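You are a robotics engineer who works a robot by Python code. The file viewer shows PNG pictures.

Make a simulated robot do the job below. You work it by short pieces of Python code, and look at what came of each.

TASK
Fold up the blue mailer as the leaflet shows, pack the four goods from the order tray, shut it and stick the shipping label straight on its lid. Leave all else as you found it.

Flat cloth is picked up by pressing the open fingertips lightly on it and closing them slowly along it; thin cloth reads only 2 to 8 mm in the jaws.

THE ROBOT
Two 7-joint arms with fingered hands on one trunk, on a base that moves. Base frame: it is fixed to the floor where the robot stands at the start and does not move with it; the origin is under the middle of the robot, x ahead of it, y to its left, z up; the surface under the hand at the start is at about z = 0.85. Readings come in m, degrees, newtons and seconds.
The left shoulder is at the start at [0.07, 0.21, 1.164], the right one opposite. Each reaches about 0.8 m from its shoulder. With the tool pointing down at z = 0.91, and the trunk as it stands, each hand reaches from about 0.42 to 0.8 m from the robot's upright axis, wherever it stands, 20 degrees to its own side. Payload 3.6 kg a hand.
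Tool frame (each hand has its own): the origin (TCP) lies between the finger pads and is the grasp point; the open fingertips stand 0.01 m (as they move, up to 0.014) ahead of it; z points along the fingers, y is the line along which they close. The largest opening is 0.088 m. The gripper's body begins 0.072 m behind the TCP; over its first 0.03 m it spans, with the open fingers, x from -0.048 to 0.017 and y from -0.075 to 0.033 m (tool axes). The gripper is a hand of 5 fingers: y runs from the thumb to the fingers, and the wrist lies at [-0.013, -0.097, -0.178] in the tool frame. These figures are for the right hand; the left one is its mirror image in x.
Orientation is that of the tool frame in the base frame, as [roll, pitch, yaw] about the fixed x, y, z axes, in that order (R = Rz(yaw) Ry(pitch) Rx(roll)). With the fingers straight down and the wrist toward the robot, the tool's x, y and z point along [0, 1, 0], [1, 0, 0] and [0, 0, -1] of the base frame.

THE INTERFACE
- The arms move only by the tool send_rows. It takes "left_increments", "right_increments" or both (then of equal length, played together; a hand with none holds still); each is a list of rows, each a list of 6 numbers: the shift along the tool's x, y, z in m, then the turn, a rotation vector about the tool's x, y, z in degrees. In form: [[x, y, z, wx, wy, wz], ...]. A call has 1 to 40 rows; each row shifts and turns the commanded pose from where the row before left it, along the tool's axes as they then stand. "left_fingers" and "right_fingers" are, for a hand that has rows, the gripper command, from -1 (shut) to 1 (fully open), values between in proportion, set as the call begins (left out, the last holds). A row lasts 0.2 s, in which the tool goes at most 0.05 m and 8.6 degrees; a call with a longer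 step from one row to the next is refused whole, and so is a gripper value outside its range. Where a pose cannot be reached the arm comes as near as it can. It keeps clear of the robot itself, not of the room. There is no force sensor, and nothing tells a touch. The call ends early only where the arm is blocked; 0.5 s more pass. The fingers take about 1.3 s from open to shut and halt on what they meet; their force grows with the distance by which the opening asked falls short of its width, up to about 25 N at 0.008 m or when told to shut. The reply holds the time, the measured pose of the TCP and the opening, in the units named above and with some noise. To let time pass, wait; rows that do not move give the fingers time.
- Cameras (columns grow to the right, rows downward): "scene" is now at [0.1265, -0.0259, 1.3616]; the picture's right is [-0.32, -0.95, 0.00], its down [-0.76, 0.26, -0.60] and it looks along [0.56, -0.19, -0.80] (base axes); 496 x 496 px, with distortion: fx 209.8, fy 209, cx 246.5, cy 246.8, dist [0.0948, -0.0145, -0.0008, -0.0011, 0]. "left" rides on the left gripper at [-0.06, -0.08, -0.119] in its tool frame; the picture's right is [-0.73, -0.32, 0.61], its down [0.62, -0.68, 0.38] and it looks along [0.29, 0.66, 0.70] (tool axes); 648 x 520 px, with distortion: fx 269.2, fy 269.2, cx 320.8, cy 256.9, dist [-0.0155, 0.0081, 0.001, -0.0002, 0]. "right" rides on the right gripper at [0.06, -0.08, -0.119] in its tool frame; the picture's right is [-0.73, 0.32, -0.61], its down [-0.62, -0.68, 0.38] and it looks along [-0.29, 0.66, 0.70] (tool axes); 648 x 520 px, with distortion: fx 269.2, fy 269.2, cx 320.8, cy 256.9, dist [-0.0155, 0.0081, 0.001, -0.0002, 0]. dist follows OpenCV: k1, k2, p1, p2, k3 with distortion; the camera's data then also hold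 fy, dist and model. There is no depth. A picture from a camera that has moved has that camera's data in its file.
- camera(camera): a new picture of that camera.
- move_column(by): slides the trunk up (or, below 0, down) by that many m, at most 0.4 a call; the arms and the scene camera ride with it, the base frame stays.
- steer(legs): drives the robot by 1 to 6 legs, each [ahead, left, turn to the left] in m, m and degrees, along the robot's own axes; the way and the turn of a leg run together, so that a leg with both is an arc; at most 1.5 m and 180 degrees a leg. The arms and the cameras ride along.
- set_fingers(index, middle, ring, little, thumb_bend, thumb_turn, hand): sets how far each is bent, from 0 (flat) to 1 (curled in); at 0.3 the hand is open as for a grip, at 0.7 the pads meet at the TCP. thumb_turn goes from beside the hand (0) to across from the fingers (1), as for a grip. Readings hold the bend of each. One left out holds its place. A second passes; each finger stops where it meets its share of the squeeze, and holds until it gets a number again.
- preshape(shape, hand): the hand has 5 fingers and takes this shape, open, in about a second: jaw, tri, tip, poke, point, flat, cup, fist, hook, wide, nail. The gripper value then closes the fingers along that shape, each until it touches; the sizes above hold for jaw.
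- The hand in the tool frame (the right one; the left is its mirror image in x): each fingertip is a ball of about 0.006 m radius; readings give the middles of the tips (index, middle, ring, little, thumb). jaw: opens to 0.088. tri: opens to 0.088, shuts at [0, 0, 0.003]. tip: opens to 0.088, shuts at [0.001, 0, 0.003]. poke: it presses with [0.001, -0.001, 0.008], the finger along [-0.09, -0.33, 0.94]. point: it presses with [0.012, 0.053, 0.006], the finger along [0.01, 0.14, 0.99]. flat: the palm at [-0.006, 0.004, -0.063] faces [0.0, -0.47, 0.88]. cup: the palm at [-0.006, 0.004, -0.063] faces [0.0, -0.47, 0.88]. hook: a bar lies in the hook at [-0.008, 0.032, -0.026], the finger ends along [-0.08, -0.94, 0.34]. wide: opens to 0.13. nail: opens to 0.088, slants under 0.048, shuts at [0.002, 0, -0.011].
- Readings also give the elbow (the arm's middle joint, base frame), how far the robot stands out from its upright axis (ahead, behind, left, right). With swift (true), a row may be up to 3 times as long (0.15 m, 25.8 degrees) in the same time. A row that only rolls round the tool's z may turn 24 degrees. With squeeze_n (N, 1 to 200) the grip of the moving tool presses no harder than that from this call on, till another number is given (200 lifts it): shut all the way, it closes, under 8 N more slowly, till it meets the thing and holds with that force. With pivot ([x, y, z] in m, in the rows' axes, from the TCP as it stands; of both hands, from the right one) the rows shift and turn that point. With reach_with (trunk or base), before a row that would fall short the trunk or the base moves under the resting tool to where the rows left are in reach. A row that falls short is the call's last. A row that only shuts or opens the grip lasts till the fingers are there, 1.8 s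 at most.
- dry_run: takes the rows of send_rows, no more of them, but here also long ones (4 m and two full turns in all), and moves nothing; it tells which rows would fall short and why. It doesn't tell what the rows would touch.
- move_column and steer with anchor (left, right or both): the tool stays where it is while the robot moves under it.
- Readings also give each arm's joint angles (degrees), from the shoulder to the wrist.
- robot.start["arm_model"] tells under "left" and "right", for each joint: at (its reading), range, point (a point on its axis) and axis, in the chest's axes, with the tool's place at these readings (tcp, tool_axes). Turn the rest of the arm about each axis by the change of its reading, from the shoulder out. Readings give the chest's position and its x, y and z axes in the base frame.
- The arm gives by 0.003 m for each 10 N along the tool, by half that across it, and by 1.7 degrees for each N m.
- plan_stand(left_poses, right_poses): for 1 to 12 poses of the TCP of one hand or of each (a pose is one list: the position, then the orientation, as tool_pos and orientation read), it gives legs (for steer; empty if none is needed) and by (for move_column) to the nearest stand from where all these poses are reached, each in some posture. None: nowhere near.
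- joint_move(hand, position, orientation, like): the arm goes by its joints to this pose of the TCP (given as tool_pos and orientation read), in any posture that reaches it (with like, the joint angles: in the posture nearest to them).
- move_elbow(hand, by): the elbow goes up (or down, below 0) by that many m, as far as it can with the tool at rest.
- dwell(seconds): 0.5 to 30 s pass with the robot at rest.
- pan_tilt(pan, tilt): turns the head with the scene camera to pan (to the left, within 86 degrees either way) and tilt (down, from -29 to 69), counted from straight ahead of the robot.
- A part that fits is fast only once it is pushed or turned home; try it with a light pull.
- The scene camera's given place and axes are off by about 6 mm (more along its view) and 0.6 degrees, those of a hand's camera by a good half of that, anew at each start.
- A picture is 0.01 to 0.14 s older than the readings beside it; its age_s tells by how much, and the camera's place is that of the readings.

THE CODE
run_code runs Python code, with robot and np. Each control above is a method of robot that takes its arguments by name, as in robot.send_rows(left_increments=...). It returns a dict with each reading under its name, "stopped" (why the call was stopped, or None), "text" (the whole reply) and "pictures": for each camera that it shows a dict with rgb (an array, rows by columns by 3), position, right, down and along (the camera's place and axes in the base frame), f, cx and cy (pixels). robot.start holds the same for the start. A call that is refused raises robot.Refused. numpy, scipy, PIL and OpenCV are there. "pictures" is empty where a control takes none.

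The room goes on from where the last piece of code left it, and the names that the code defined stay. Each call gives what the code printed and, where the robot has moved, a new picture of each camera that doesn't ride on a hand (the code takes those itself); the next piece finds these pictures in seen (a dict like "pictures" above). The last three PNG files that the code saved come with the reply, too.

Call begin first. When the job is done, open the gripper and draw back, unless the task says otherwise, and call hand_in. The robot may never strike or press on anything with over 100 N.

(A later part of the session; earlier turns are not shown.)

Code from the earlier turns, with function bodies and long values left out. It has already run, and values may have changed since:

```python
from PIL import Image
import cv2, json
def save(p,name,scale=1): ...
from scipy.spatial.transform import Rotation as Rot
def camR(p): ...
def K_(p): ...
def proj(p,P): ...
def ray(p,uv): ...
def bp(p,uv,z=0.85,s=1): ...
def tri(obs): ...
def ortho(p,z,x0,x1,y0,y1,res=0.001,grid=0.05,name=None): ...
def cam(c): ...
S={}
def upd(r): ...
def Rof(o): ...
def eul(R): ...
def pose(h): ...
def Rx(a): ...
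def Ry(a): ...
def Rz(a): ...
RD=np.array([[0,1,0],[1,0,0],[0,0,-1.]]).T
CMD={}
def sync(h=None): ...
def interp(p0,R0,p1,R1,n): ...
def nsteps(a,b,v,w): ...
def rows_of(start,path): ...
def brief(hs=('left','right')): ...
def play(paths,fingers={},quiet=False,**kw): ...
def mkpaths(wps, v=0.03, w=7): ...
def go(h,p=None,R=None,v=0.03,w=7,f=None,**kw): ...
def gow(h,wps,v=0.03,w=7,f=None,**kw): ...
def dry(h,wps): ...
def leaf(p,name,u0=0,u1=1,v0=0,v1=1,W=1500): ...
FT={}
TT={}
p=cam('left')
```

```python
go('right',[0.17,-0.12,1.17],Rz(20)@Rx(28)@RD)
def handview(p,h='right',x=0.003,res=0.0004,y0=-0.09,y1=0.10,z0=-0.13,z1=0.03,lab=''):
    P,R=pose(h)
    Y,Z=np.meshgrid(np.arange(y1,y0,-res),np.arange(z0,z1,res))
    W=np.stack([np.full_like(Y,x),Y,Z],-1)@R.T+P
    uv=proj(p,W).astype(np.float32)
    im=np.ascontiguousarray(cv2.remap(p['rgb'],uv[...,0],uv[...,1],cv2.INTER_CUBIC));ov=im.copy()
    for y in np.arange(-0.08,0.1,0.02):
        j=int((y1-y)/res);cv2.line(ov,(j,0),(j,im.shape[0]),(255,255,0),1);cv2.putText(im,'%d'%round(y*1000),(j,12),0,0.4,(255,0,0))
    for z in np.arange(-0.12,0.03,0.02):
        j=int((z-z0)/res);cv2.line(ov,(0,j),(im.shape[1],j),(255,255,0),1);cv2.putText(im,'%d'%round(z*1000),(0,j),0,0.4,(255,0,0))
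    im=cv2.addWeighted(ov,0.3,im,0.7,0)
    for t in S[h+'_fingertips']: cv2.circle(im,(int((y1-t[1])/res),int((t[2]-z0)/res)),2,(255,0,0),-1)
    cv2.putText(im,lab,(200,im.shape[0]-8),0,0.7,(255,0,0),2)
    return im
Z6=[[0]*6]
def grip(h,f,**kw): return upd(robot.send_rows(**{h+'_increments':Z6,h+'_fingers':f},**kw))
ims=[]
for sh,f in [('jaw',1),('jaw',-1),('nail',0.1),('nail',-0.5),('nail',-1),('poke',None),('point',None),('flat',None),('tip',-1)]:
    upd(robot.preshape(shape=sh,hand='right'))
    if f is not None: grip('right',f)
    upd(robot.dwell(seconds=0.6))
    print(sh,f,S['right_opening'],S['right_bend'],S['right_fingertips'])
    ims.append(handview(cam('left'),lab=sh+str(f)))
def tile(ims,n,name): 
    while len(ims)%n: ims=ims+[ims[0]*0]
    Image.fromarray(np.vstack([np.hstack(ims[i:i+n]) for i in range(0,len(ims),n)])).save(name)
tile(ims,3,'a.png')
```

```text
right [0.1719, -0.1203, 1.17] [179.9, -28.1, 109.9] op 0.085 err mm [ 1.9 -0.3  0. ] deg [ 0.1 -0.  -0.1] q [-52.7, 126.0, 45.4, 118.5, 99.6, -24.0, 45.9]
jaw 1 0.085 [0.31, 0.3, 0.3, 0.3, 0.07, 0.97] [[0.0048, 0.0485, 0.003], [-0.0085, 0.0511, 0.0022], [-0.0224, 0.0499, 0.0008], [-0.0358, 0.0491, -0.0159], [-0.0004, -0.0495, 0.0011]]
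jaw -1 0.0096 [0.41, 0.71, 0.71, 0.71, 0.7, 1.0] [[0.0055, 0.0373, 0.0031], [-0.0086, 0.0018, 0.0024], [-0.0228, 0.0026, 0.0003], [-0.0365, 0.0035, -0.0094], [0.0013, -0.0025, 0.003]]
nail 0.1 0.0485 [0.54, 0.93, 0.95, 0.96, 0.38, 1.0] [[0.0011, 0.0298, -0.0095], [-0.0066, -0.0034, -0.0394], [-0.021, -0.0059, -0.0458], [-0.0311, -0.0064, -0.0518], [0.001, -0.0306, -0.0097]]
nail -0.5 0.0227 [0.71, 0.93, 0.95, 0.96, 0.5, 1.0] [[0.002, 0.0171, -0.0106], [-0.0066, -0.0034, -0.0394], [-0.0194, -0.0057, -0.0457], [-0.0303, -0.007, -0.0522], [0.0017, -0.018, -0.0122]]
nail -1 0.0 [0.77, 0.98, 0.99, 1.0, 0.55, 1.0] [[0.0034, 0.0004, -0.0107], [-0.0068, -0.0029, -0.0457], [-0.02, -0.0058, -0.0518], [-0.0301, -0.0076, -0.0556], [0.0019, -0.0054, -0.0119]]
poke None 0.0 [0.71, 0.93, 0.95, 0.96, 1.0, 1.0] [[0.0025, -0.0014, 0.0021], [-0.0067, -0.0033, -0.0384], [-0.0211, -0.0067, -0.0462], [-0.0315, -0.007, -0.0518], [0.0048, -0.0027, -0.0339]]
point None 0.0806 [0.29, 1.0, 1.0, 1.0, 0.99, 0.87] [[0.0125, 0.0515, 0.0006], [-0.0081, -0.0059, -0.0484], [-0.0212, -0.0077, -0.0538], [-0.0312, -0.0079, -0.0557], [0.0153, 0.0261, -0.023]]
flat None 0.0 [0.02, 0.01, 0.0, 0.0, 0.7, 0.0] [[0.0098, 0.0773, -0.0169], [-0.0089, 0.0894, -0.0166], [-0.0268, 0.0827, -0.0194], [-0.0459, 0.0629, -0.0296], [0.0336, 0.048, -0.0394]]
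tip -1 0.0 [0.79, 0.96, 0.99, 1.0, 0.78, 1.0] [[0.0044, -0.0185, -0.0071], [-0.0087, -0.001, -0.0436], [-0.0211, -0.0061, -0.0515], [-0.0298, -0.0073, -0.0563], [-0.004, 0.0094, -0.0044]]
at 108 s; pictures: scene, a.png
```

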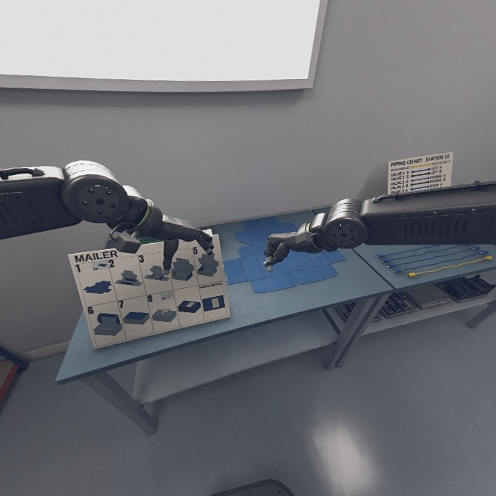

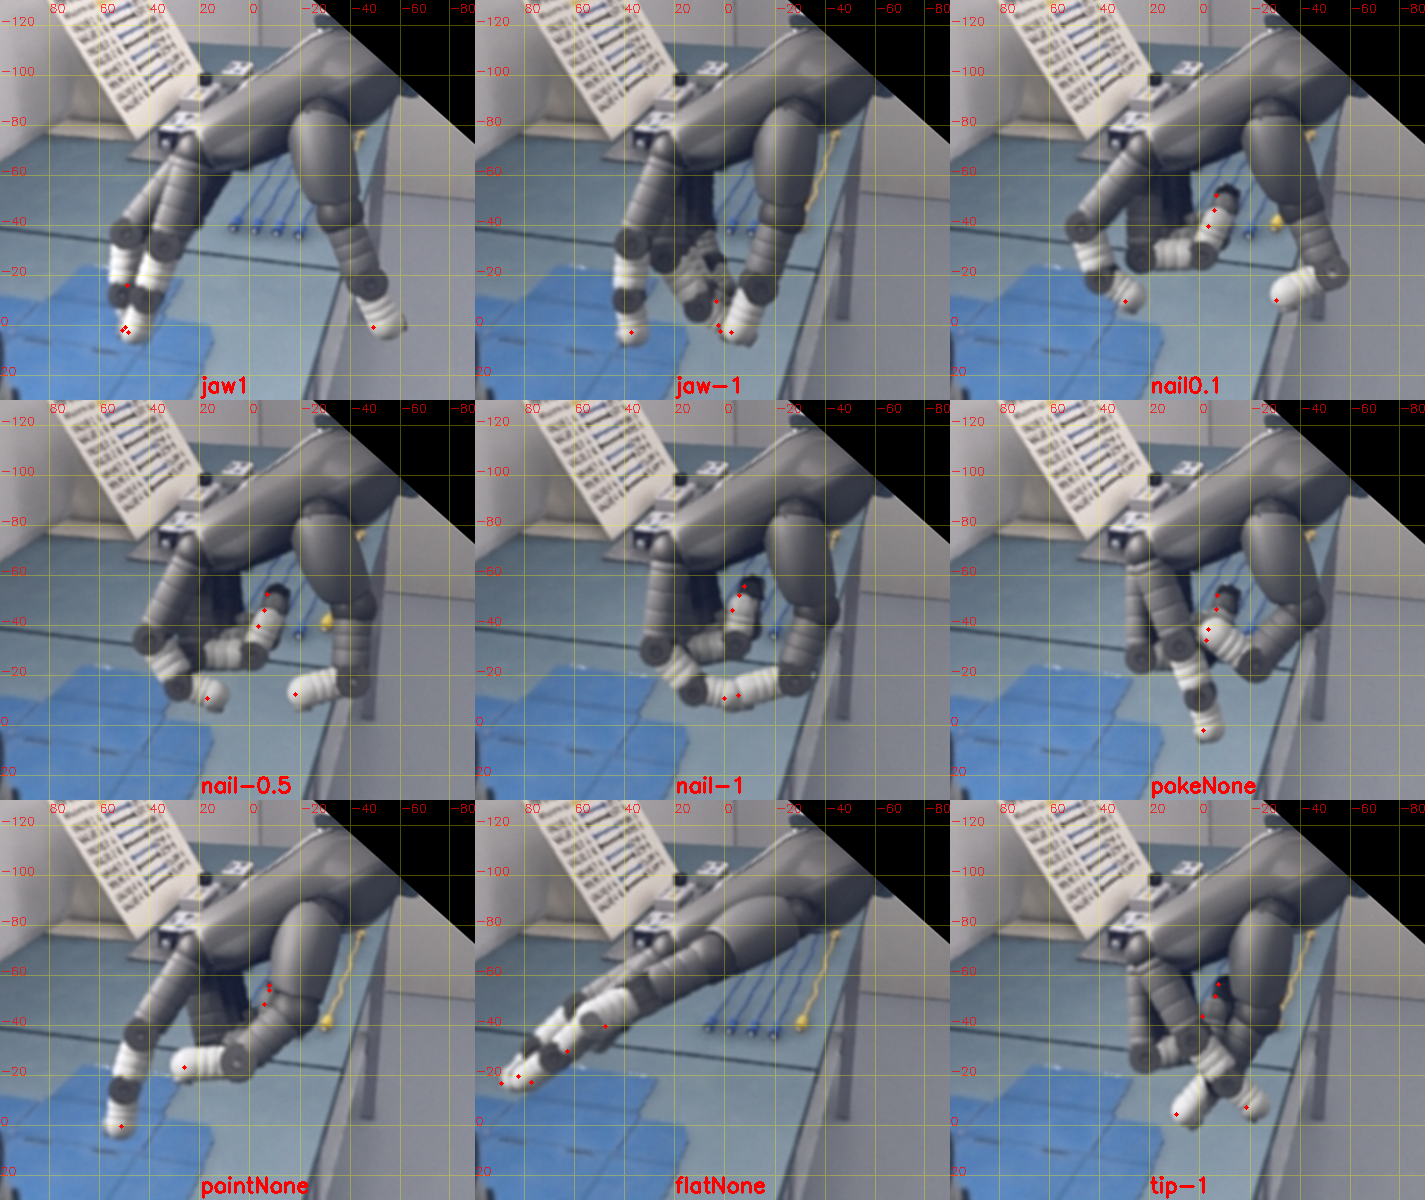

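```python
upd(robot.preshape(shape='jaw',hand='right'));grip('right',1)
play(mkpaths({'right':[([0.17,-0.22,1.2],RD)],'left':[([0.17,0.17,1.22],RD)]}))
def drive(x,y,th):
    X,Y,T=S['robot x, y, heading'];d=Rz(-T)@np.array([x-X,y-Y,0]);dt=th-T
    # leg is an arc: correct for the turn
    d=Rz(-dt/2)@d
    r=upd(robot.steer(legs=[[float(d[0]),float(d[1]),float(dt)]]));sync();print(r['stopped'],S['robot x, y, heading'])
drive(-0.3,-0.40,5.9)
drive(-0.07,-0.385,5.9)
brief()
upd(robot.pan_tilt(pan=0,tilt=55));
```

```text
right [0.1718, -0.2193, 1.2] [-180.0, 0.0, 89.9] op 0.0812 err mm [1.8 0.7 0. ] deg [ 0.   0.  -0.1] q [-32.0, 130.1, 33.8, 125.7, 76.5, -50.2, 74.0]
left [0.1691, 0.1721, 1.2188] [-179.7, -0.1, 89.8] op 0.0879 err mm [-0.9  2.1 -1.2] deg [ 0.1  0.3 -0.2] q [131.1, 51.4, -120.5, 125.3, 75.7, -66.4, 76.2]
None [-0.2999, -0.409, 5.7]
None [-0.0735, -0.3831, 5.7]
left [0.3944, -0.1646, 1.2182] [-179.7, 0.0, 95.6] op 0.0879 err mm [0. 0. 0.] deg [0. 0. 0.] q [131.5, 51.7, -120.4, 125.9, 75.7, -66.7, 76.4]
right [0.4372, -0.5537, 1.2] [-179.7, -0.1, 95.6] op 0.0812 err mm [0. 0. 0.] deg [0. 0. 0.] q [-31.5, 129.7, 33.7, 126.4, 76.4, -50.5, 74.2]
at 120 s; pictures: scene
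```

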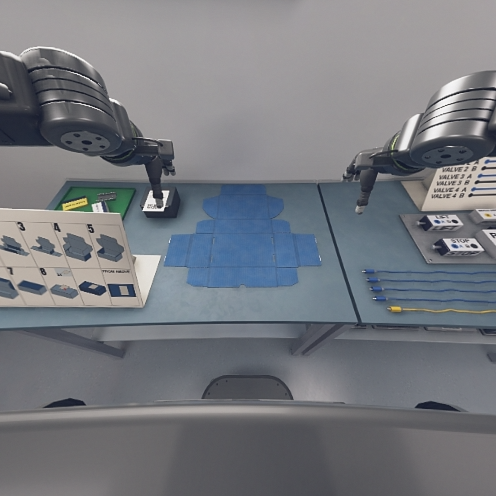

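```python
BOX={'o':np.array([0.497,-0.308,0.0]),'yaw':5.9}
def W(u,v=None,z=None):
    q=np.array(u,float) if v is None else np.array([u,v,z],float)
    return q@Rz(BOX['yaw']).T+BOX['o']
def Lc(p): return (np.array(p,float)-BOX['o'])@Rz(BOX['yaw'])
def WR(R): return Rz(BOX['yaw'])@R
def lortho(p,z,u0,u1,v0,v1,res=0.0005,grid=0.02,name=None):
    U,V=np.meshgrid(np.arange(u1,u0,-res),np.arange(v1,v0,-res),indexing='ij')
    uv=proj(p,W(np.stack([U,V,np.full_like(U,z)],-1))).astype(np.float32)
    im=np.ascontiguousarray(cv2.remap(p['rgb'],uv[...,0],uv[...,1],cv2.INTER_CUBIC))
    if grid:
        ov=im.copy();T=[]
        for x in np.arange(np.ceil(u0/grid)*grid,u1,grid):
            i=int(round((u1-x)/res)); cv2.line(ov,(0,i),(im.shape[1],i),(255,255,0),1); T.append(('%d'%round(x*1000),(2,i-2)))
        for y in np.arange(np.ceil(v0/grid)*grid,v1,grid):
            j=int(round((v1-y)/res)); cv2.line(ov,(j,0),(j,im.shape[0]),(255,255,0),1); T.append(('%d'%round(y*1000),(j+2,12)))
        im=cv2.addWeighted(ov,0.18,im,0.82,0)
        for t,a in T: cv2.putText(im,t,a,0,0.4,(255,0,0),1)
    if name: Image.fromarray(im).save(name)
    return im
def go2(l,r,v=0.03,w=7,fingers={},**kw):
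    return play(mkpaths({'left':l,'right':r},v,w),fingers,**kw)
go2([(W(-0.03,0.13,1.06),WR(RD))],[(W(-0.03,-0.15,1.06),WR(RD))])
pl=cam('left');pr=cam('right')
lortho(pl,0.853,-0.2,0.42,-0.32,0.32,name='o1.png');lortho(pr,0.853,-0.2,0.42,-0.32,0.32,name='o2.png');
```

```text
left [0.4511, -0.1793, 1.0605] [180.0, -0.1, 96.2] op 0.0879 err mm [-2.7  2.5  0.5] deg [0.1 0.  0.3] q [106.4, 40.7, -124.7, 112.5, 50.5, -55.9, 89.9]
right [0.4776, -0.4636, 1.0655] [179.8, 0.2, 96.1] op 0.0812 err mm [-5.  -3.3  5.5] deg [-0.2 -0.2  0.2] q [-66.0, 146.7, 46.0, 112.3, 52.5, -50.4, 97.1]
at 124 s; pictures: scene, o1.png, o2.png
```

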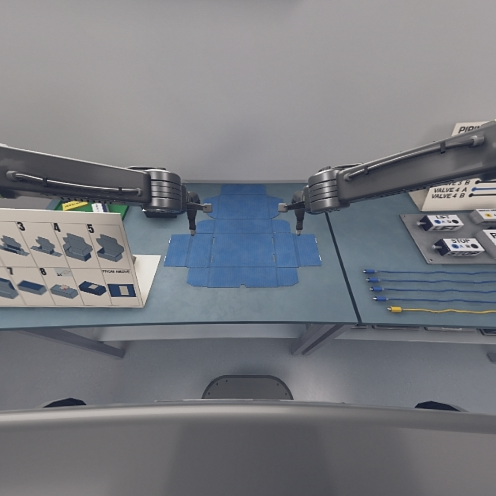

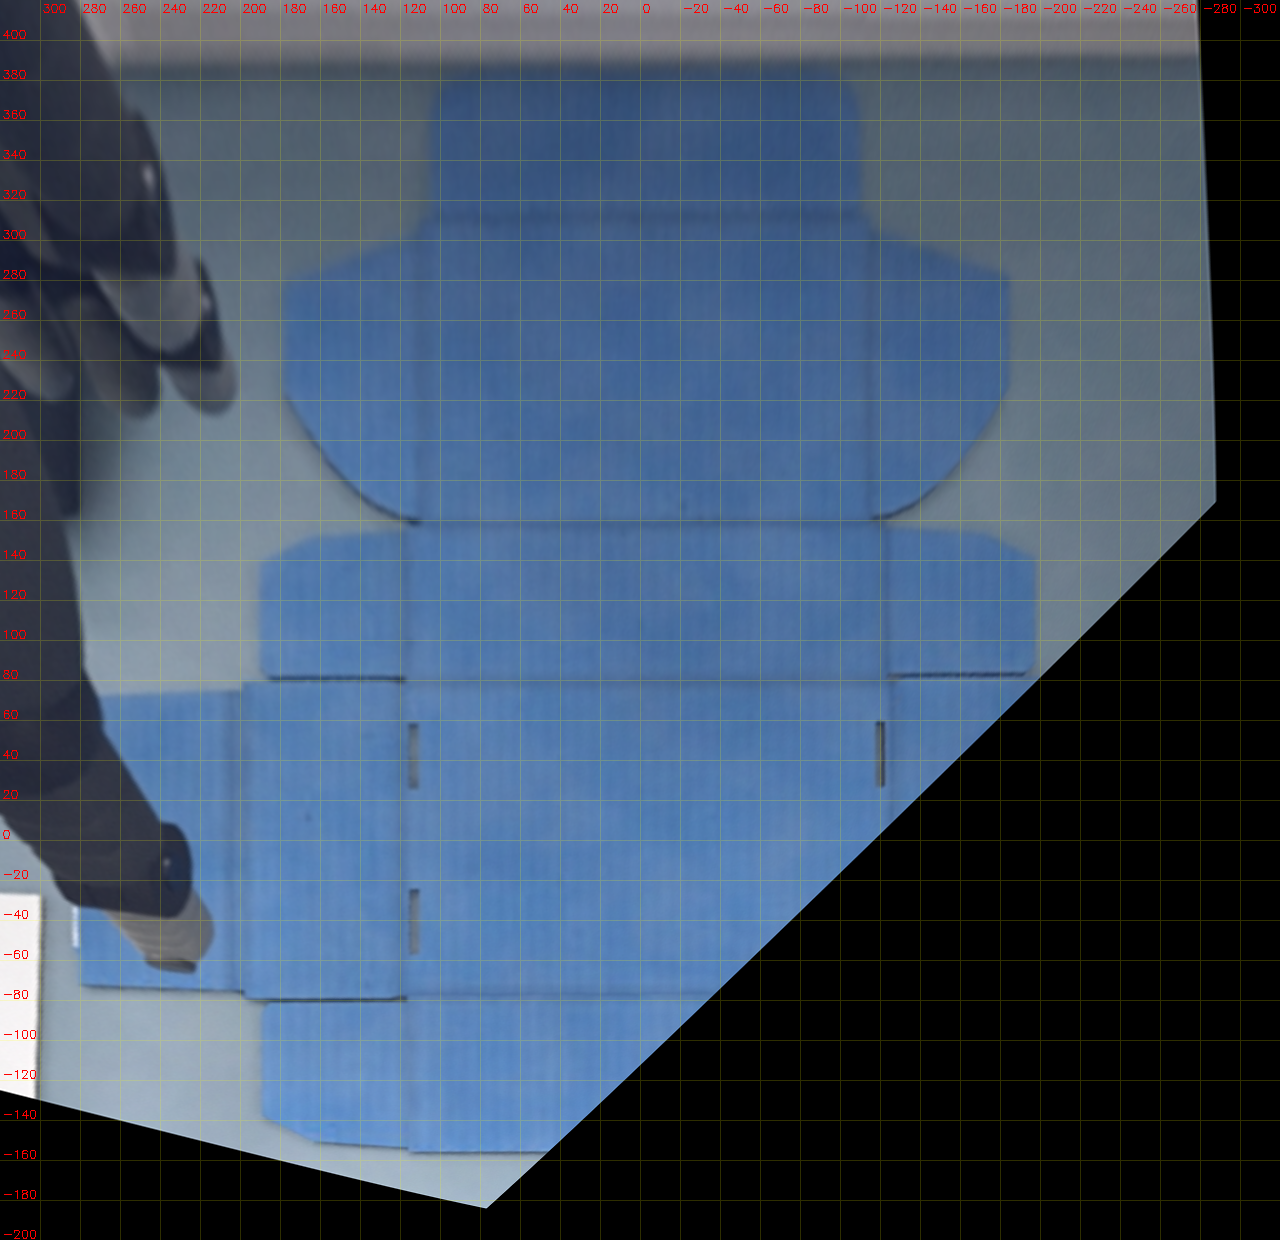

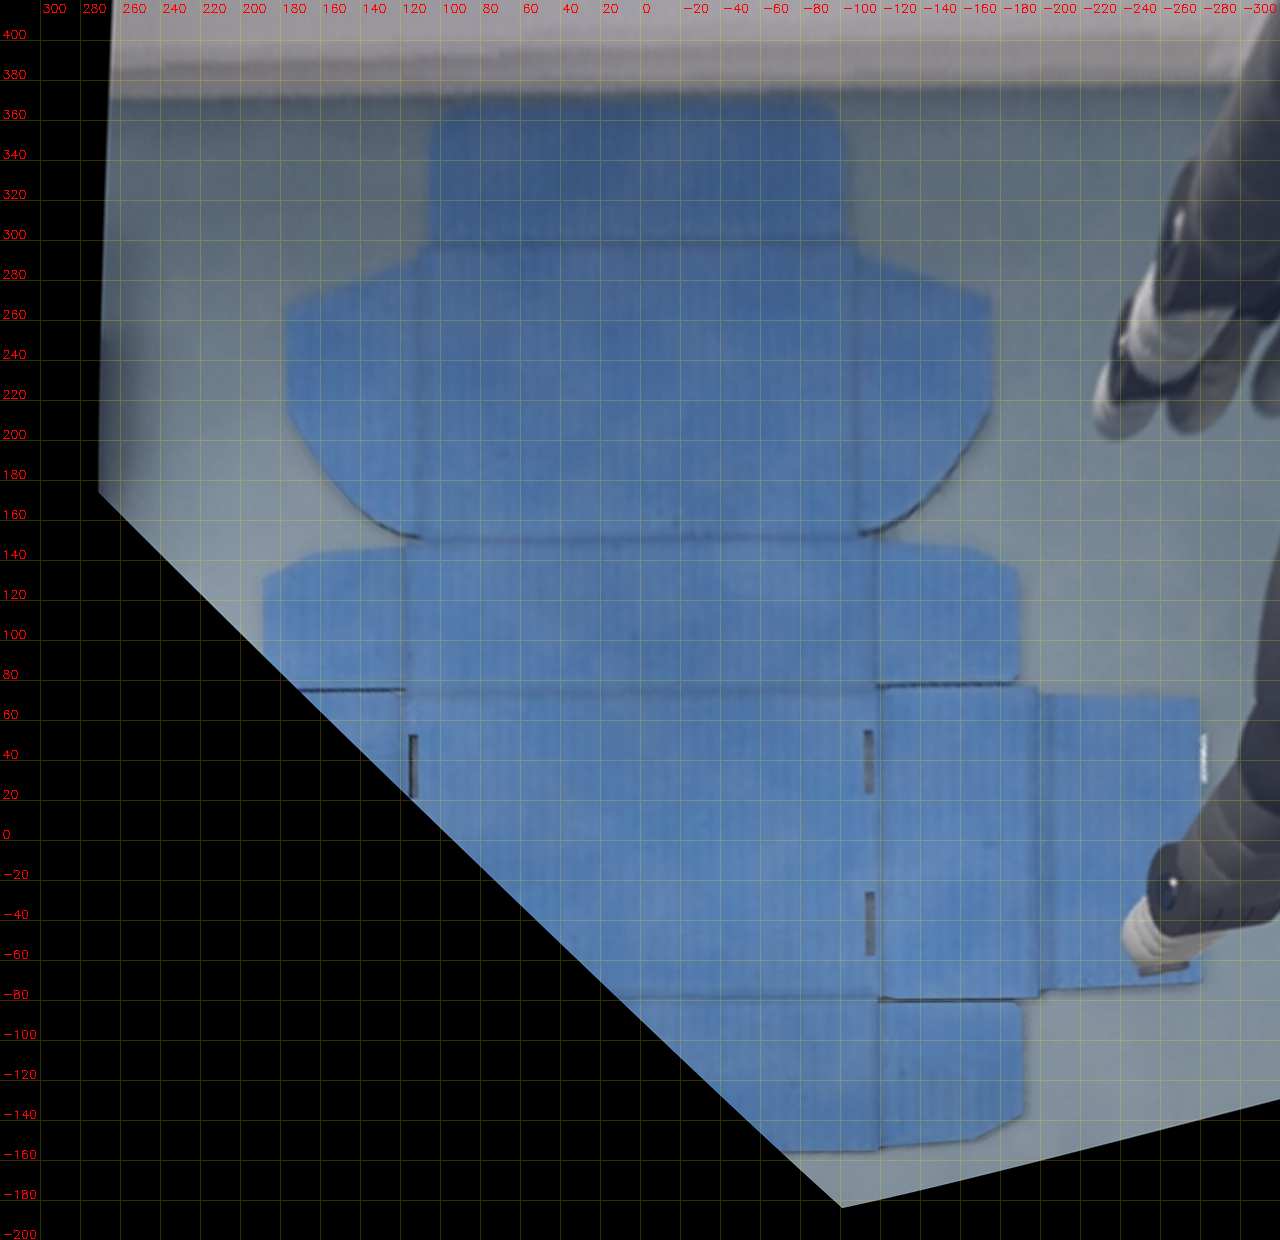

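```python
AM=robot.start['arm_model']
from scipy.optimize import least_squares
def fk_chest(h,q):
    m=AM[h];R=np.eye(3);t=np.zeros(3);pts=[]
    for i in range(7):
        a=np.array(m['axis'][i]);a/=np.linalg.norm(a);c=np.array(m['point'][i])
        pts.append(R@c+t)
        Ri=Rot.from_rotvec(a*np.radians(q[i]-m['at'][i])).as_matrix()
        t=t+R@(c-Ri@c);R=R@Ri
    return R@np.array(m['tcp'])+t,R@np.array(m['tool_axes']).T,np.array(pts)
def chest():
    return np.array(S['chest position']),np.array(S['chest axes']).T
def fk(h,q,ch=None):
    c,C=ch or chest();p,R,pts=fk_chest(h,q);return C@p+c,C@R,pts@C.T+c
for h in ['left','right']:
    p,R,pts=fk(h,S[h+'_joint angles']);print(p,pose(h)[0],eul(R),S[h+'_orientation'],pts[3],S[h+'_elbow'])
def ik(h,p,R,q0,ch=None,wl=0.002,wq=0.0):
    rg=np.array(AM[h]['range']);mid=rg.mean(1);hw=(rg[:,1]-rg[:,0])/2
    def f(q):
        P,Q,_=fk(h,q,ch)
        return np.r_[(P-p),0.2*Rot.from_matrix(Q@R.T).as_rotvec(),wl*((q-mid)/hw)**4,wq*(q-q0)]
    s=least_squares(f,np.clip(q0,rg[:,0]+.1,rg[:,1]-.1),bounds=(rg[:,0],rg[:,1]),x_scale=50,max_nfev=60)
    q=s.x;return q,np.linalg.norm(s.fun[:6]),np.min(np.minimum(q-rg[:,0],rg[:,1]-q))
def iks(h,p,R,n=12,ch=None,pr=True):
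    rg=np.array(AM[h]['range']);rs=np.random.RandomState(0);out=[]
    for i in range(n):
        q0=np.array(S[h+'_joint angles']) if i==0 else rg[:,0]+(rg[:,1]-rg[:,0])*rs.uniform(.15,.85,7)
        q,e,m=ik(h,np.array(p),R,q0,ch)
        if e<0.003 and not any(np.abs(q-o[0]).max()<10 for o in out): out.append((q,e,m))
    out.sort(key=lambda o:-o[2])
    if pr:
        for q,e,m in out: print(h,np.round(q),'margin %.0f'%m,'elbow',np.round(Lc(fk(h,q,ch)[2][3]),2))
        if not out: print(h,'none')
    return out
for h in ['left','right']:
    print(np.round(Lc(S[h+'_elbow']),2)); iks(h,*CMD[h])
```

```text
[ 0.44841875 -0.1797622   1.0626707 ] [ 0.4511 -0.1793  1.0605] [179.84720116936734, 0.00784601734380002, 96.05235002783367] [180.0, -0.1, 96.2] [0.20062344 0.03866517 1.36869924] [0.1985, 0.0389, 1.3702]
[ 0.47615056 -0.463152    1.06686255] [ 0.4776 -0.4636  1.0655] [179.69535010012757, 0.27931503355093007, 96.09180767724912] [179.8, 0.2, 96.1] [ 0.28539697 -0.70997918  1.4057898 ] [0.2857, -0.7103, 1.4033]
[-0.26  0.38  1.37]
left [  97.   43. -114.  111. -131.   61.  -96.] margin 20 elbow [-0.26  0.38  1.33]
left [  95.   44. -111.  111.   49.  -62.   82.] margin 19 elbow [-0.26  0.39  1.33]
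[-0.25 -0.38  1.4 ]
right [  98.   40. -114.  110. -130.   61.  -95.] margin 20 elbow [-0.25 -0.41  1.34]
right [  96.   41. -112.  110.   49.  -62.   84.] margin 19 elbow [-0.26 -0.41  1.33]
at 124 s; pictures: none, as the robot has not moved
```

```python
def jmove(h,p,R,like=None):
    a=dict(hand=h,position=[float(x) for x in p],orientation=eul(R))
    if like is not None: a['like']=[float(x) for x in like]
    r=upd(robot.joint_move(**a));CMD[h]=(np.array(p,float),R);print(r['stopped']);brief([h])
go('right',W(-0.08,-0.28,1.17),WR(RD))
o=iks('right',*CMD['right'])
q=ik('right',*CMD['right'],np.array([96,41,-112,110,49,-62,84.]))[0];print(q)
jmove('right',*CMD['right'],like=q)
```

```text
right [0.4439, -0.5983, 1.1724] [179.7, 0.1, 96.0] op 0.0812 err mm [-2.3 -3.6  2.4] deg [-0.1 -0.3  0.1] q [-37.7, 118.2, 36.1, 124.5, 70.7, -52.8, 65.4]
right [ -34.  124.   28.  123. -108.   46. -111.] margin 21 elbow [-0.38 -0.47  1.45]
right [-34. 124.  29. 123.  72. -47.  68.] margin 21 elbow [-0.38 -0.47  1.45]
right [ 114.   69. -111.  123. -113.   66. -120.] margin 15 elbow [-0.38 -0.5   1.36]
right [ 113.   69. -109.  123.   66.  -66.   60.] margin 15 elbow [-0.38 -0.5   1.36]
[ 112.62030377   69.38995803 -109.22224774  123.24222543   66.35591345
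  -66.13736926   59.59955205]
None
right [0.4467, -0.5948, 1.1696] [179.9, 0.0, 95.9] op 0.0812 err mm [ 0.5 -0.1 -0.4] deg [ 0.  -0.1 -0. ] q [105.2, 70.3, -101.3, 123.9, 64.6, -68.4, 59.1]
at 133 s; pictures: scene
```

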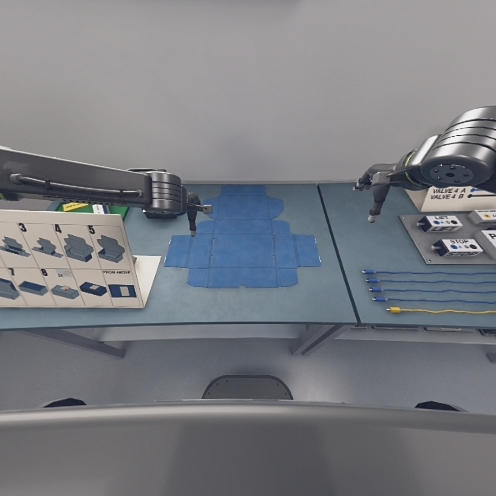

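```python
views=[]
def snap(c):
    p=cam(c);p=dict(p);p['name']=c;return p
go('left',W(-0.08,0.2,1.2),WR(RD),quiet=True)
for (u,v,z,yaw,tl) in [(-0.03,-0.17,1.03,0,0),(-0.03,-0.12,0.96,20,0),(0.05,-0.13,1.0,50,0),(0.1,-0.08,1.04,80,0),(-0.08,-0.15,1.0,30,-15),(-0.05,-0.08,1.05,-15,0),(0.08,-0.17,1.0,10,15)]:
    go('right',W(u,v,z),WR(Rz(yaw)@Ry(tl)@RD));upd(robot.dwell(seconds=0.5));views.append(snap('right'))
go('right',W(-0.08,-0.28,1.15),WR(RD),quiet=True)
views.append(snap('scene'))
```

```text
right [0.4849, -0.4791, 1.0287] [-180.0, 0.0, 95.8] op 0.0812 err mm [ 0.3  1.1 -1.3] deg [-0.   0.  -0.1] q [87.3, 44.8, -106.5, 109.6, 43.1, -62.5, 81.2]
right [0.4783, -0.4301, 0.9619] [179.9, 0.0, 115.8] op 0.0812 err mm [-1.2  0.3  1.9] deg [ 0.  -0.1 -0.1] q [81.2, 37.7, -110.7, 100.6, 39.1, -45.3, 69.2]
right [0.5599, -0.4313, 1.0001] [-179.9, -0.1, 145.7] op 0.0812 err mm [-0.2  0.9  0.1] deg [-0.   0.1 -0.2] q [85.1, 31.3, -109.5, 71.4, 104.6, -31.7, -17.7]
right [0.6013, -0.3802, 1.0368] [-179.9, 0.0, 173.8] op 0.0812 err mm [-3.4 -2.9 -3.2] deg [-0.1  0.  -2.1] q [80.2, -0.5, -91.1, 8.4, 126.4, -69.4, -79.1]
right [0.4229, -0.4633, 0.9951] [165.1, -0.1, 123.6] op 0.0812 err mm [-9.9  2.1 -4.9] deg [ 0.   0.1 -2.3] q [64.0, 57.4, -95.7, 121.2, 13.1, -42.0, 68.9]
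right [0.4502, -0.3908, 1.0458] [179.8, 0.0, 78.7] op 0.0812 err mm [-5.3  1.9 -4.2] deg [-0.  -0.2 -2.2] q [92.2, 24.6, -110.0, 108.0, 48.8, -81.4, 109.8]
right [0.5852, -0.4727, 0.9969] [-165.1, 0.0, 103.9] op 0.0812 err mm [-8.9 -3.8 -3.1] deg [ 0.  -0.1 -2. ] q [85.9, 24.9, -108.6, 61.9, 83.2, -51.3, 34.8]
at 157 s; pictures: scene
```

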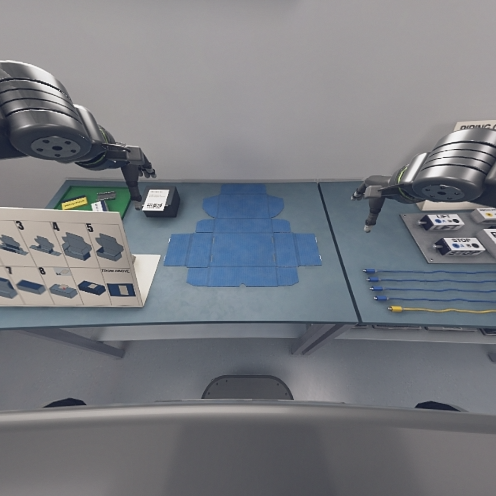

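```python
go('left',W(-0.05,0.1,1.15),WR(RD),quiet=True)
for (u,v,z,yaw,tl) in [(-0.03,0.15,1.03,0,0),(-0.03,0.08,0.96,-20,0),(0.05,0.03,1.02,-45,0),(0.1,-0.02,1.06,-70,0),(-0.08,0.08,1.02,-25,-15),(-0.05,0.08,1.05,15,0),(0.08,0.14,1.02,-10,15)]:
    go('left',W(u,v,z),WR(Rz(yaw)@Ry(tl)@RD));upd(robot.dwell(seconds=0.5));views.append(snap('left'))
go('left',W(-0.08,0.15,1.15),WR(RD),quiet=True)
tile([lortho(p,0.853,-0.2,0.4,-0.3,0.3,res=0.0016,grid=0) for p in views],4,'a.png')
```

```text
left [0.4506, -0.1627, 1.0285] [-179.9, -0.1, 96.1] op 0.0879 err mm [-1.1 -0.8 -1.5] deg [0.1 0.1 0.2] q [101.7, 43.0, -124.8, 110.6, 45.9, -53.7, 89.4]
left [0.4567, -0.2311, 0.9595] [179.9, -0.3, 76.2] op 0.0879 err mm [-2.2  0.4 -0.5] deg [ 0.3 -0.2  0.3] q [92.1, 32.8, -126.1, 101.1, 37.7, -39.5, 82.7]
left [0.5425, -0.2742, 1.0211] [180.0, 0.0, 51.0] op 0.0879 err mm [-1.2 -1.2  1.1] deg [-0.  -0.   0.1] q [94.8, 23.4, -118.9, 75.9, 96.6, -28.2, 7.6]
left [0.5979, -0.3196, 1.0603] [179.9, 0.1, 25.8] op 0.0879 err mm [-0.6 -2.   0.3] deg [-0.1  0.  -0.1] q [83.9, 2.2, -93.4, 27.7, 120.0, -58.2, -54.6]
left [0.4066, -0.2365, 1.0213] [164.6, 0.1, 70.6] op 0.0879 err mm [-2.6  0.1  1.3] deg [-0.2 -0.3 -0.3] q [75.7, 51.8, -103.0, 124.0, 15.4, -50.5, 77.2]
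left [0.4375, -0.2334, 1.0496] [179.8, 0.0, 111.0] op 0.0879 err mm [-1.5  0.2 -0.4] deg [ 0.1 -0.2  0.1] q [90.1, 33.7, -105.4, 112.2, 46.5, -81.4, 102.3]
left [0.562, -0.1611, 1.0209] [-165.1, -0.1, 86.0] op 0.0879 err mm [-0.2 -0.6  0.9] deg [ 0.1 -0.1  0.1] q [86.2, 26.1, -102.8, 61.7, 82.3, -56.0, 30.5]
at 177 s; pictures: scene, a.png
```

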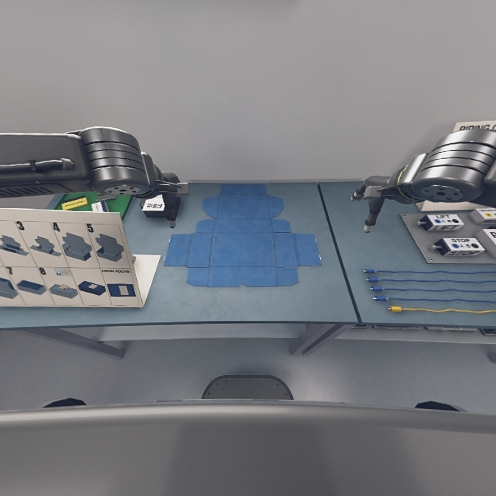

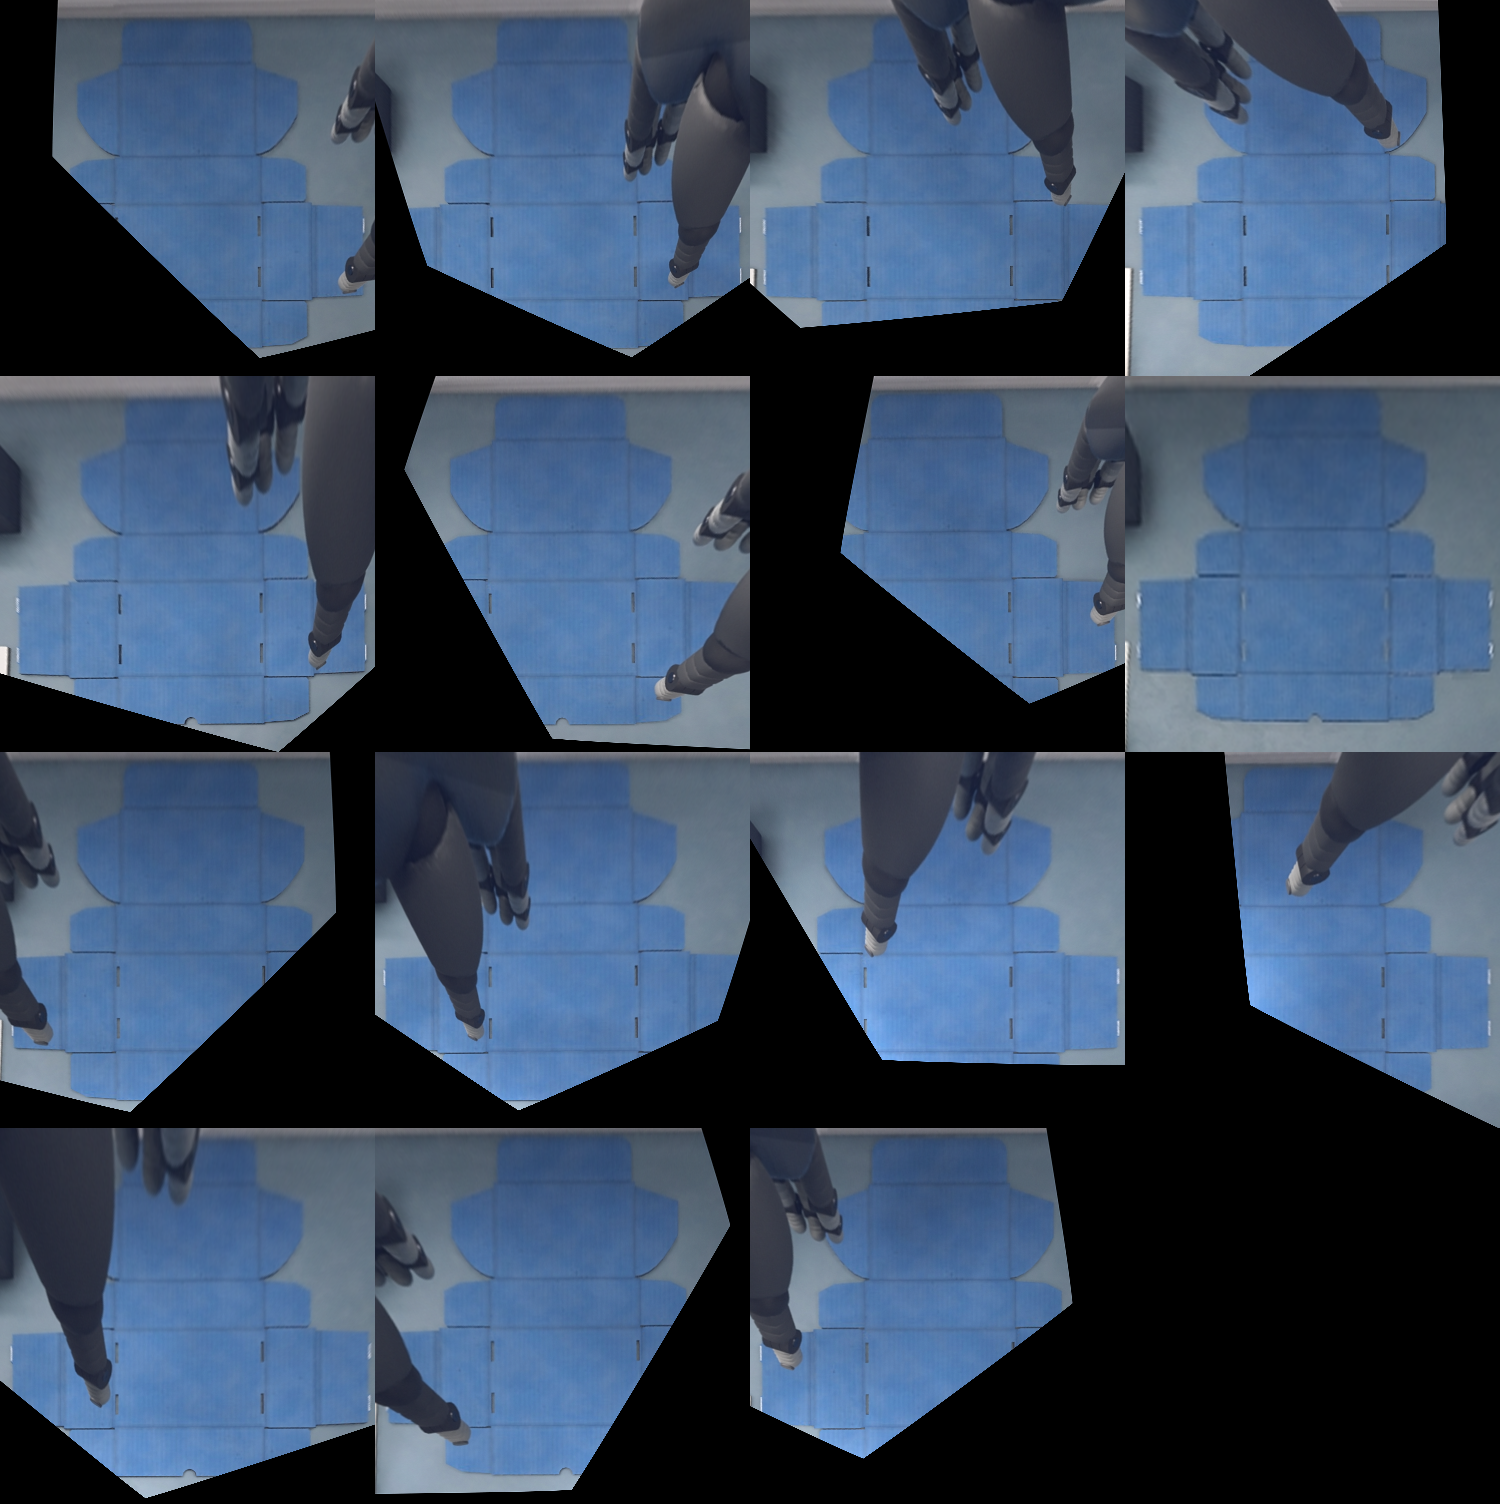

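```python
feat=[(0.041,0.113),(-0.041,0.113),(0.041,-0.117),(-0.041,-0.117),(0.155,0.118),(0.155,-0.12),(0.135,0.188),(0.135,-0.192),(0.078,0.194),(0.078,-0.198),(-0.08,0.194),(-0.08,-0.198),(-0.14,0.187),(-0.14,-0.19),(-0.152,0.0),(0.275,0.177),(0.275,-0.18),(0.3,0.11),(0.3,-0.112),(0.07,0.277),(-0.072,0.277),(0.07,-0.281),(-0.072,-0.281)]
def blue(im):
    f=im.astype(np.float32)+5;return (f[...,2]-f[...,0])/(f[...,2]+f[...,0])
def patch(p,u,v,z,hw,res=0.0005):
    g=np.arange(hw,-hw-1e-9,-res);U,V=np.meshgrid(u+g,v+g,indexing='ij')
    uv=proj(p,W(np.stack([U,V,np.full_like(U,z)],-1))).astype(np.float32)
    H,Wd=p['rgb'].shape[:2]
    ok=(uv[...,0].min()>1)&(uv[...,1].min()>1)&(uv[...,0].max()<Wd-2)&(uv[...,1].max()<H-2)
    im=cv2.remap(p['rgb'],uv[...,0],uv[...,1],cv2.INTER_CUBIC)
    b=cv2.GaussianBlur(blue(im),(0,0),1.5)
    ok=ok and (im[...,2]<85).mean()<0.03
    return b,ok,np.linalg.norm(uv[0,0]-uv[-1,-1])*np.linalg.norm(uv[0,-1]-uv[-1,0])
CAL={c:np.zeros(6) for c in ['left','right','scene']}
def corr(p,x):
    R=camR(p);q=dict(p);q['position']=p['position']+R.T@x[:3];R2=Rot.from_rotvec(x[3:]).as_matrix()@R
    q['right'],q['down'],q['along']=R2;return q
FP=np.array(feat);zb=0.853
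for it in range(3):
    vs=[corr(p,CAL[p['name']]) for p in views];obs=[]
    for k,(u,v) in enumerate(FP):
        ps_=[patch(p,u,v,zb,0.022) for p in vs];c=[(a[2],i) for i,a in enumerate(ps_) if a[1]]
        if len(c)<3: continue
        # reference: the one that matches the others best
        big={i:patch(vs[i],u,v,zb,0.034 if it==0 else 0.027)[0] for _,i in c}
        sc=[(np.median([cv2.matchTemplate(big[j],ps_[i][0],cv2.TM_CCOEFF_NORMED).max() for _,j in c]),i) for _,i in c]
        T=ps_[max(sc)[1]][0]
        for _,j in c:
            M=cv2.matchTemplate(big[j],T,cv2.TM_CCOEFF_NORMED);a,b=np.unravel_index(M.argmax(),M.shape)
            if M.max()<0.8 or min(a,b)==0 or max(a,b)==M.shape[0]-1: continue
            da=0.5*(M[a-1,b]-M[a+1,b])/(M[a-1,b]-2*M[a,b]+M[a+1,b]);db=0.5*(M[a,b-1]-M[a,b+1])/(M[a,b-1]-2*M[a,b]+M[a,b+1])
            m=(M.shape[0]-1)/2
            obs.append((j,k,proj(vs[j],W(u-(a+da-m)*0.0005,v-(b+db-m)*0.0005,zb))))
    def res(x):
        cal={'left':x[:6],'right':x[6:12],'scene':x[12:18]};z=x[18];F=x[19:].reshape(-1,2);P=W(np.c_[F,np.full(len(F),z)])
        pr_=[proj(corr(p,cal[p['name']]),P) for p in views]
        return np.r_[np.concatenate([pr_[j][k]-uv for j,k,uv in obs]),x[:18]/np.tile([.004]*3+[.007]*3,3)*0.7,(F-FP).ravel()*5]
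    s=least_squares(res,np.r_[CAL['left'],CAL['right'],CAL['scene'],zb,FP.ravel()],loss='soft_l1',f_scale=0.7,x_scale=0.003)
    x=s.x;CAL={'left':x[:6],'right':x[6:12],'scene':x[12:18]};zb=x[18];FP=x[19:].reshape(-1,2)
    print(len(obs),'rms',np.sqrt(np.mean(s.fun[:2*len(obs)]**2)),'z',zb)
for c in CAL: print(c,np.round(CAL[c][:3]*1000,1),np.round(np.degrees(CAL[c][3:]),2))
vs=[corr(p,CAL[p['name']]) for p in views]
st=np.array([lortho(p,zb,-0.18,0.4,-0.3,0.3,res=0.0005,grid=0) for p in vs if p['name']!='scene']).astype(np.float32)
st[(st[...,2]<85)]=np.nan
mos=np.nan_to_num(np.nanmedian(st,0)).astype(np.uint8);Image.fromarray(mos).save('a.png')
```

```text
156 rms 0.5613430658605442 z 0.8515419067584303
159 rms 0.551349183230179 z 0.8514185147700785
160 rms 0.558276657219509 z 0.8514893209025186
left [ 1.7 -2.1  6.5] [ 0.5   0.19 -0.31]
right [ 0.7 -1.5  4.5] [-0.16 -0.06 -0.3 ]
scene [-0.9 -0.2  1.3] [0.02 0.18 0.14]
code19:45: RuntimeWarning: All-NaN slice encountered
  mos=np.nan_to_num(np.nanmedian(st,0)).astype(np.uint8);Image.fromarray(mos).save('a.png')
at 177 s; pictures: a.png
```

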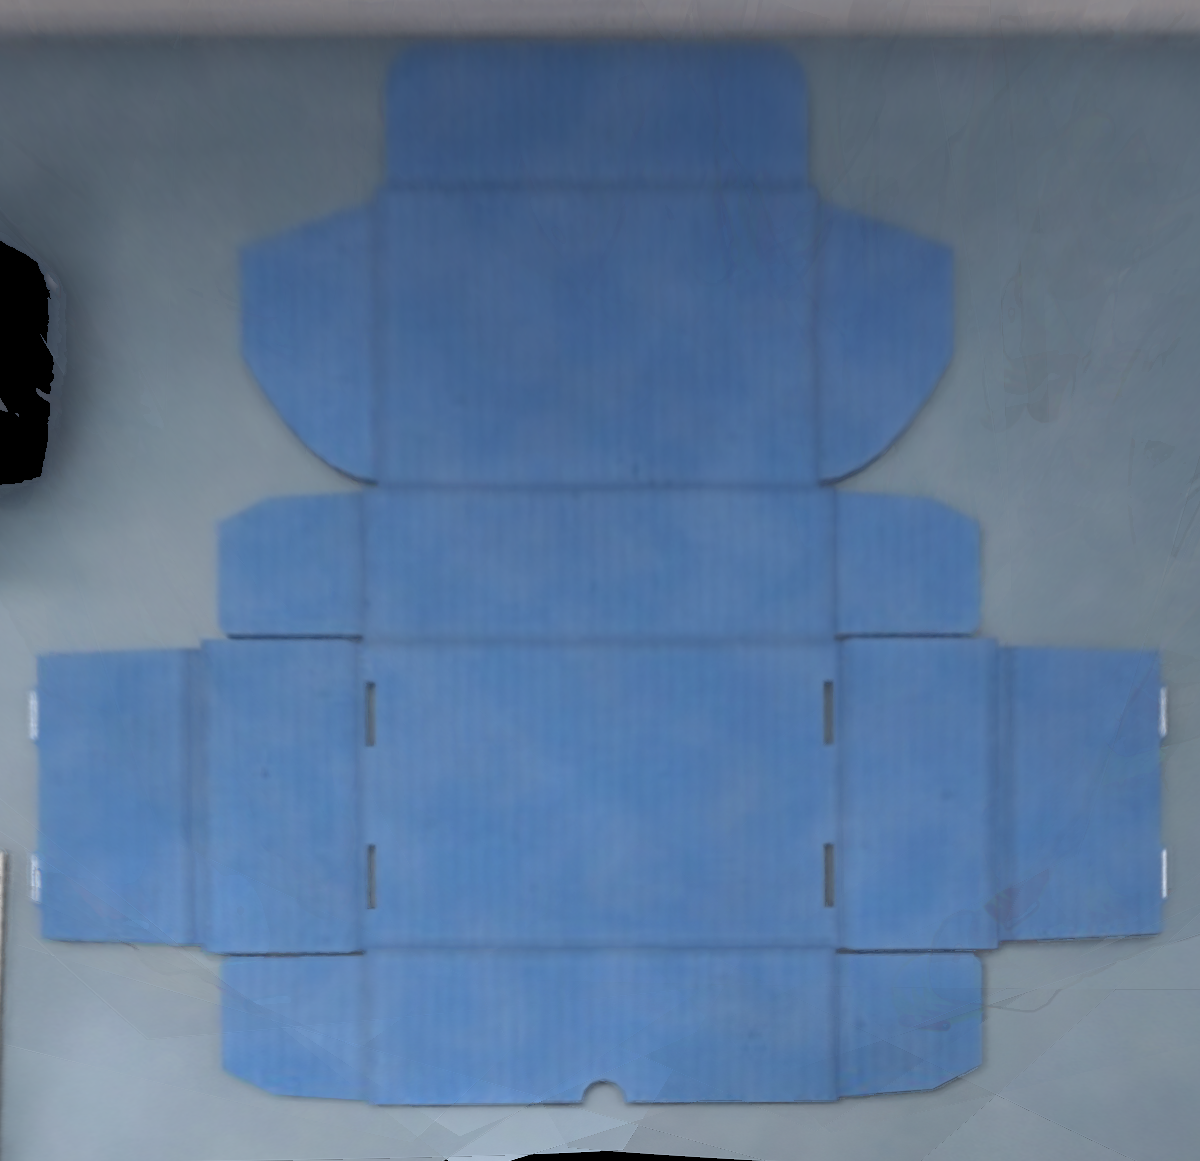

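```python
BOX['o']=W(0.0028,0.0,0.0);BOX['yaw']=6.1
TZ=0.85
def cam(c):
    p=dict(robot.camera(camera=c)['pictures'][c]);p['name']=c;return corr(p,CAL[c])
A0=dict(F=0,B=0,L=0,T=0,DL=0,DR=0,EFL=0,EFR=0,EBL=0,EBR=0,SL=0,SR=0,PL=0,PR=0,IL=0,IR=0,du=0,dv=0,dz=0,dyaw=0,pitch=0,roll=0)
ANG=dict(A0)
def panels(a):
    # each frame: origin, e (away from hinge), s (along hinge), n (inside normal)
    def child(fr,off,e_dir,s_dir,ang):
        o,e,s,n=fr;o2=o+off[0]*e+off[1]*s;e0=e_dir[0]*e+e_dir[1]*s;s2=s_dir[0]*e+s_dir[1]*s
        c,si=np.cos(np.radians(ang)),np.sin(np.radians(ang));return (o2,c*e0+si*n,s2,c*n-si*e0)
    Rb=Rz(a['dyaw'])@Ry(a['pitch'])@Rx(a['roll'])
    base=(np.array([a['du'],a['dv'],TZ+0.001+a['dz']]),Rb[:,0],Rb[:,1],Rb[:,2]);P={}
    def add(n,fr,pts): P[n]=(fr,np.array([fr[0]+x*fr[1]+y*fr[2] for x,y in pts]))
    add('base',base,[(-.0765,-.12),(.0765,-.12),(.0765,.12),(-.0765,.12)])
    F=child(base,(-.0765,0),(-1,0),(0,1),a['F']);add('F',F,[(0,-.1175),(.078,-.1175),(.078,-.011),(.069,-.007),(.066,0),(.069,.007),(.078,.011),(.078,.1175),(0,.1175)])
    B=child(base,(.0765,0),(1,0),(0,1),a['B']);add('B',B,[(0,-.1175),(.0765,-.1175),(.0765,.1175),(0,.1175)])
    Ld=child(B,(.0765,0),(1,0),(0,1),a['L']);add('L',Ld,[(0,-.111),(.15,-.111),(.15,.111),(0,.111)])
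    T=child(Ld,(.15,0),(1,0),(0,1),a['T']);add('T',T,[(0,-.106),(.055,-.105),(.067,-.099),(.072,-.088),(.072,.088),(.067,.099),(.055,.105),(0,.106)])
    for k,sg in(('L',1),('R',-1)):
        add('D'+k,child(Ld,(0,sg*.111),(0,sg),(1,0),a['D'+k]),[(0,.002),(.014,.005),(.038,.024),(.067,.066),(.067,.12),(0,.143)])
        for nm,fr in(('EF',F),('EB',B)):
            add(nm+k,child(fr,(0,sg*.1175),(0,sg),(1,0),a[nm+k]),[(0,.003),(.069,.003),(.0725,.007),(.0725,.06),(.049,.072),(0,.075)])
        Sd=child(base,(0,sg*.12),(0,sg),(1,0),a['S'+k]);add('S'+k,Sd,[(0,-.078),(.078,-.078),(.078,.078),(0,.078)])
        Sp=child(Sd,(.078,0),(1,0),(0,1),a['P'+k]);add('P'+k,Sp,[(0,-.074),(.007,-.074),(.007,.074),(0,.074)])
        I=child(Sp,(.007,0),(1,0),(0,1),a['I'+k]);add('I'+k,I,[(0,-.074),(.075,-.071),(.075,-.053),(.079,-.052),(.079,-.029),(.075,-.028),(.075,.028),(.079,.029),(.079,.052),(.075,.053),(.075,.071),(0,.074)])
        for su in(1,-1): add('slot%s%d'%(k,su),base,[(su*.025,sg*.112),(su*.057,sg*.112),(su*.057,sg*.1168),(su*.025,sg*.1168)])
    return P
def overlay(p,a=None,s=2,crop=None,name=None,only=None,pts=None):
    im=cv2.resize(p['rgb'],None,fx=s,fy=s,interpolation=cv2.INTER_CUBIC);ov=im.copy()
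    if a is not False:
      for n,(fr,V) in panels(a or ANG).items():
        if only and n not in only: continue
        V=np.vstack([V,V[:1]]);D=np.vstack([np.linspace(V[i],V[i+1],6) for i in range(len(V)-1)])
        uv=(proj(p,W(D))+0.5)*s-0.5
        for i in range(len(uv)-1):
            if np.abs(uv[i:i+2]).max()<4000: cv2.line(ov,tuple(np.round(uv[i]*8).astype(int)),tuple(np.round(uv[i+1]*8).astype(int)),(255,220,0),1,cv2.LINE_AA,3)
    im=cv2.addWeighted(ov,0.6,im,0.4,0)
    if pts is not None:
        for q in (proj(p,W(np.array(pts)))+0.5)*s-0.5: cv2.circle(im,tuple(np.round(q).astype(int)),3,(255,0,0),-1)
    if crop: im=im[int(crop[2]*s):int(crop[3]*s),int(crop[0]*s):int(crop[1]*s)]
    if name: Image.fromarray(im).save(name)
    return im
KNOWN=('t:','left_','right_','trunk tr','robot x','stands out','chest ','head pan','left joints allow','right joints allow')
def play(paths,fingers={},quiet=False,**kw):
    n=len(next(iter(paths.values())))
    for i in range(0,n,40):
        a=dict(kw)
        for h,pa in paths.items():
            a[h+'_increments']=rows_of(CMD[h],pa[i:i+40])
            if h in fingers and i==0: a[h+'_fingers']=fingers[h]
        r=upd(robot.send_rows(**a))
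        for h,pa in paths.items(): CMD[h]=pa[i:i+40][-1]
        ex=[l for l in r['text'].split('\n') if not l.startswith(KNOWN)]
        if ex: print('NOTE',ex)
        if r['stopped'] or any('short' in l for l in ex):
            print('STOPPED',r['stopped']); brief(paths.keys())
            for h in paths: sync(h)
            raise RuntimeError('stopped')
    if not quiet: brief(paths.keys())
    return True
def brief(hs=('left','right')):
    for h in hs:
        e=(np.array(S[h+'_tool_pos'])-CMD[h][0])@Rz(BOX['yaw'])
        a=np.degrees(Rot.from_matrix(pose(h)[1]@CMD[h][1].T).as_rotvec())
        print(h,np.round(Lc(S[h+'_tool_pos']),4),'op',S.get(h+'_opening'),'err',np.round(e*1000,1),np.round(a,1),'q',np.round(S[h+'_joint angles']).astype(int))
def tips(h):
    P,R=pose(h);return Lc(np.array(S[h+'_fingertips'])@R.T+P)
def ori(yaw=0,pitch=0,roll=0): return WR(Rz(yaw)@Ry(-pitch)@Rx(roll)@RD)   # pitch>0: fingers side rises, tool z leans forward
def at(h,pt,loc,R): return (W(np.array(loc,float))-R@np.array(pt,float),R)
def shape(h,s): upd(robot.preshape(shape=s,hand=h))
def wait(t=0.5): upd(robot.dwell(seconds=t))
upd(robot.send_rows(left_increments=Z6,right_increments=Z6));wait();brief();sync()
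overlay(corr(views[2],CAL['right']),name='a.png');
```

```text
left [-0.0848  0.1507  1.1503] op 0.0879 err [-2.5  0.4  0.3] [ 0.1 -0.4 -0.1] q [ 107   54 -106  126   59  -72   79]
right [-0.0978 -0.2772  1.1468] op 0.0812 err [-14.    2.5  -3.2] [ 0.1  0.1 -2.3] q [ 112   70 -112  127   61  -67   66]
at 181 s; pictures: scene, a.png
```

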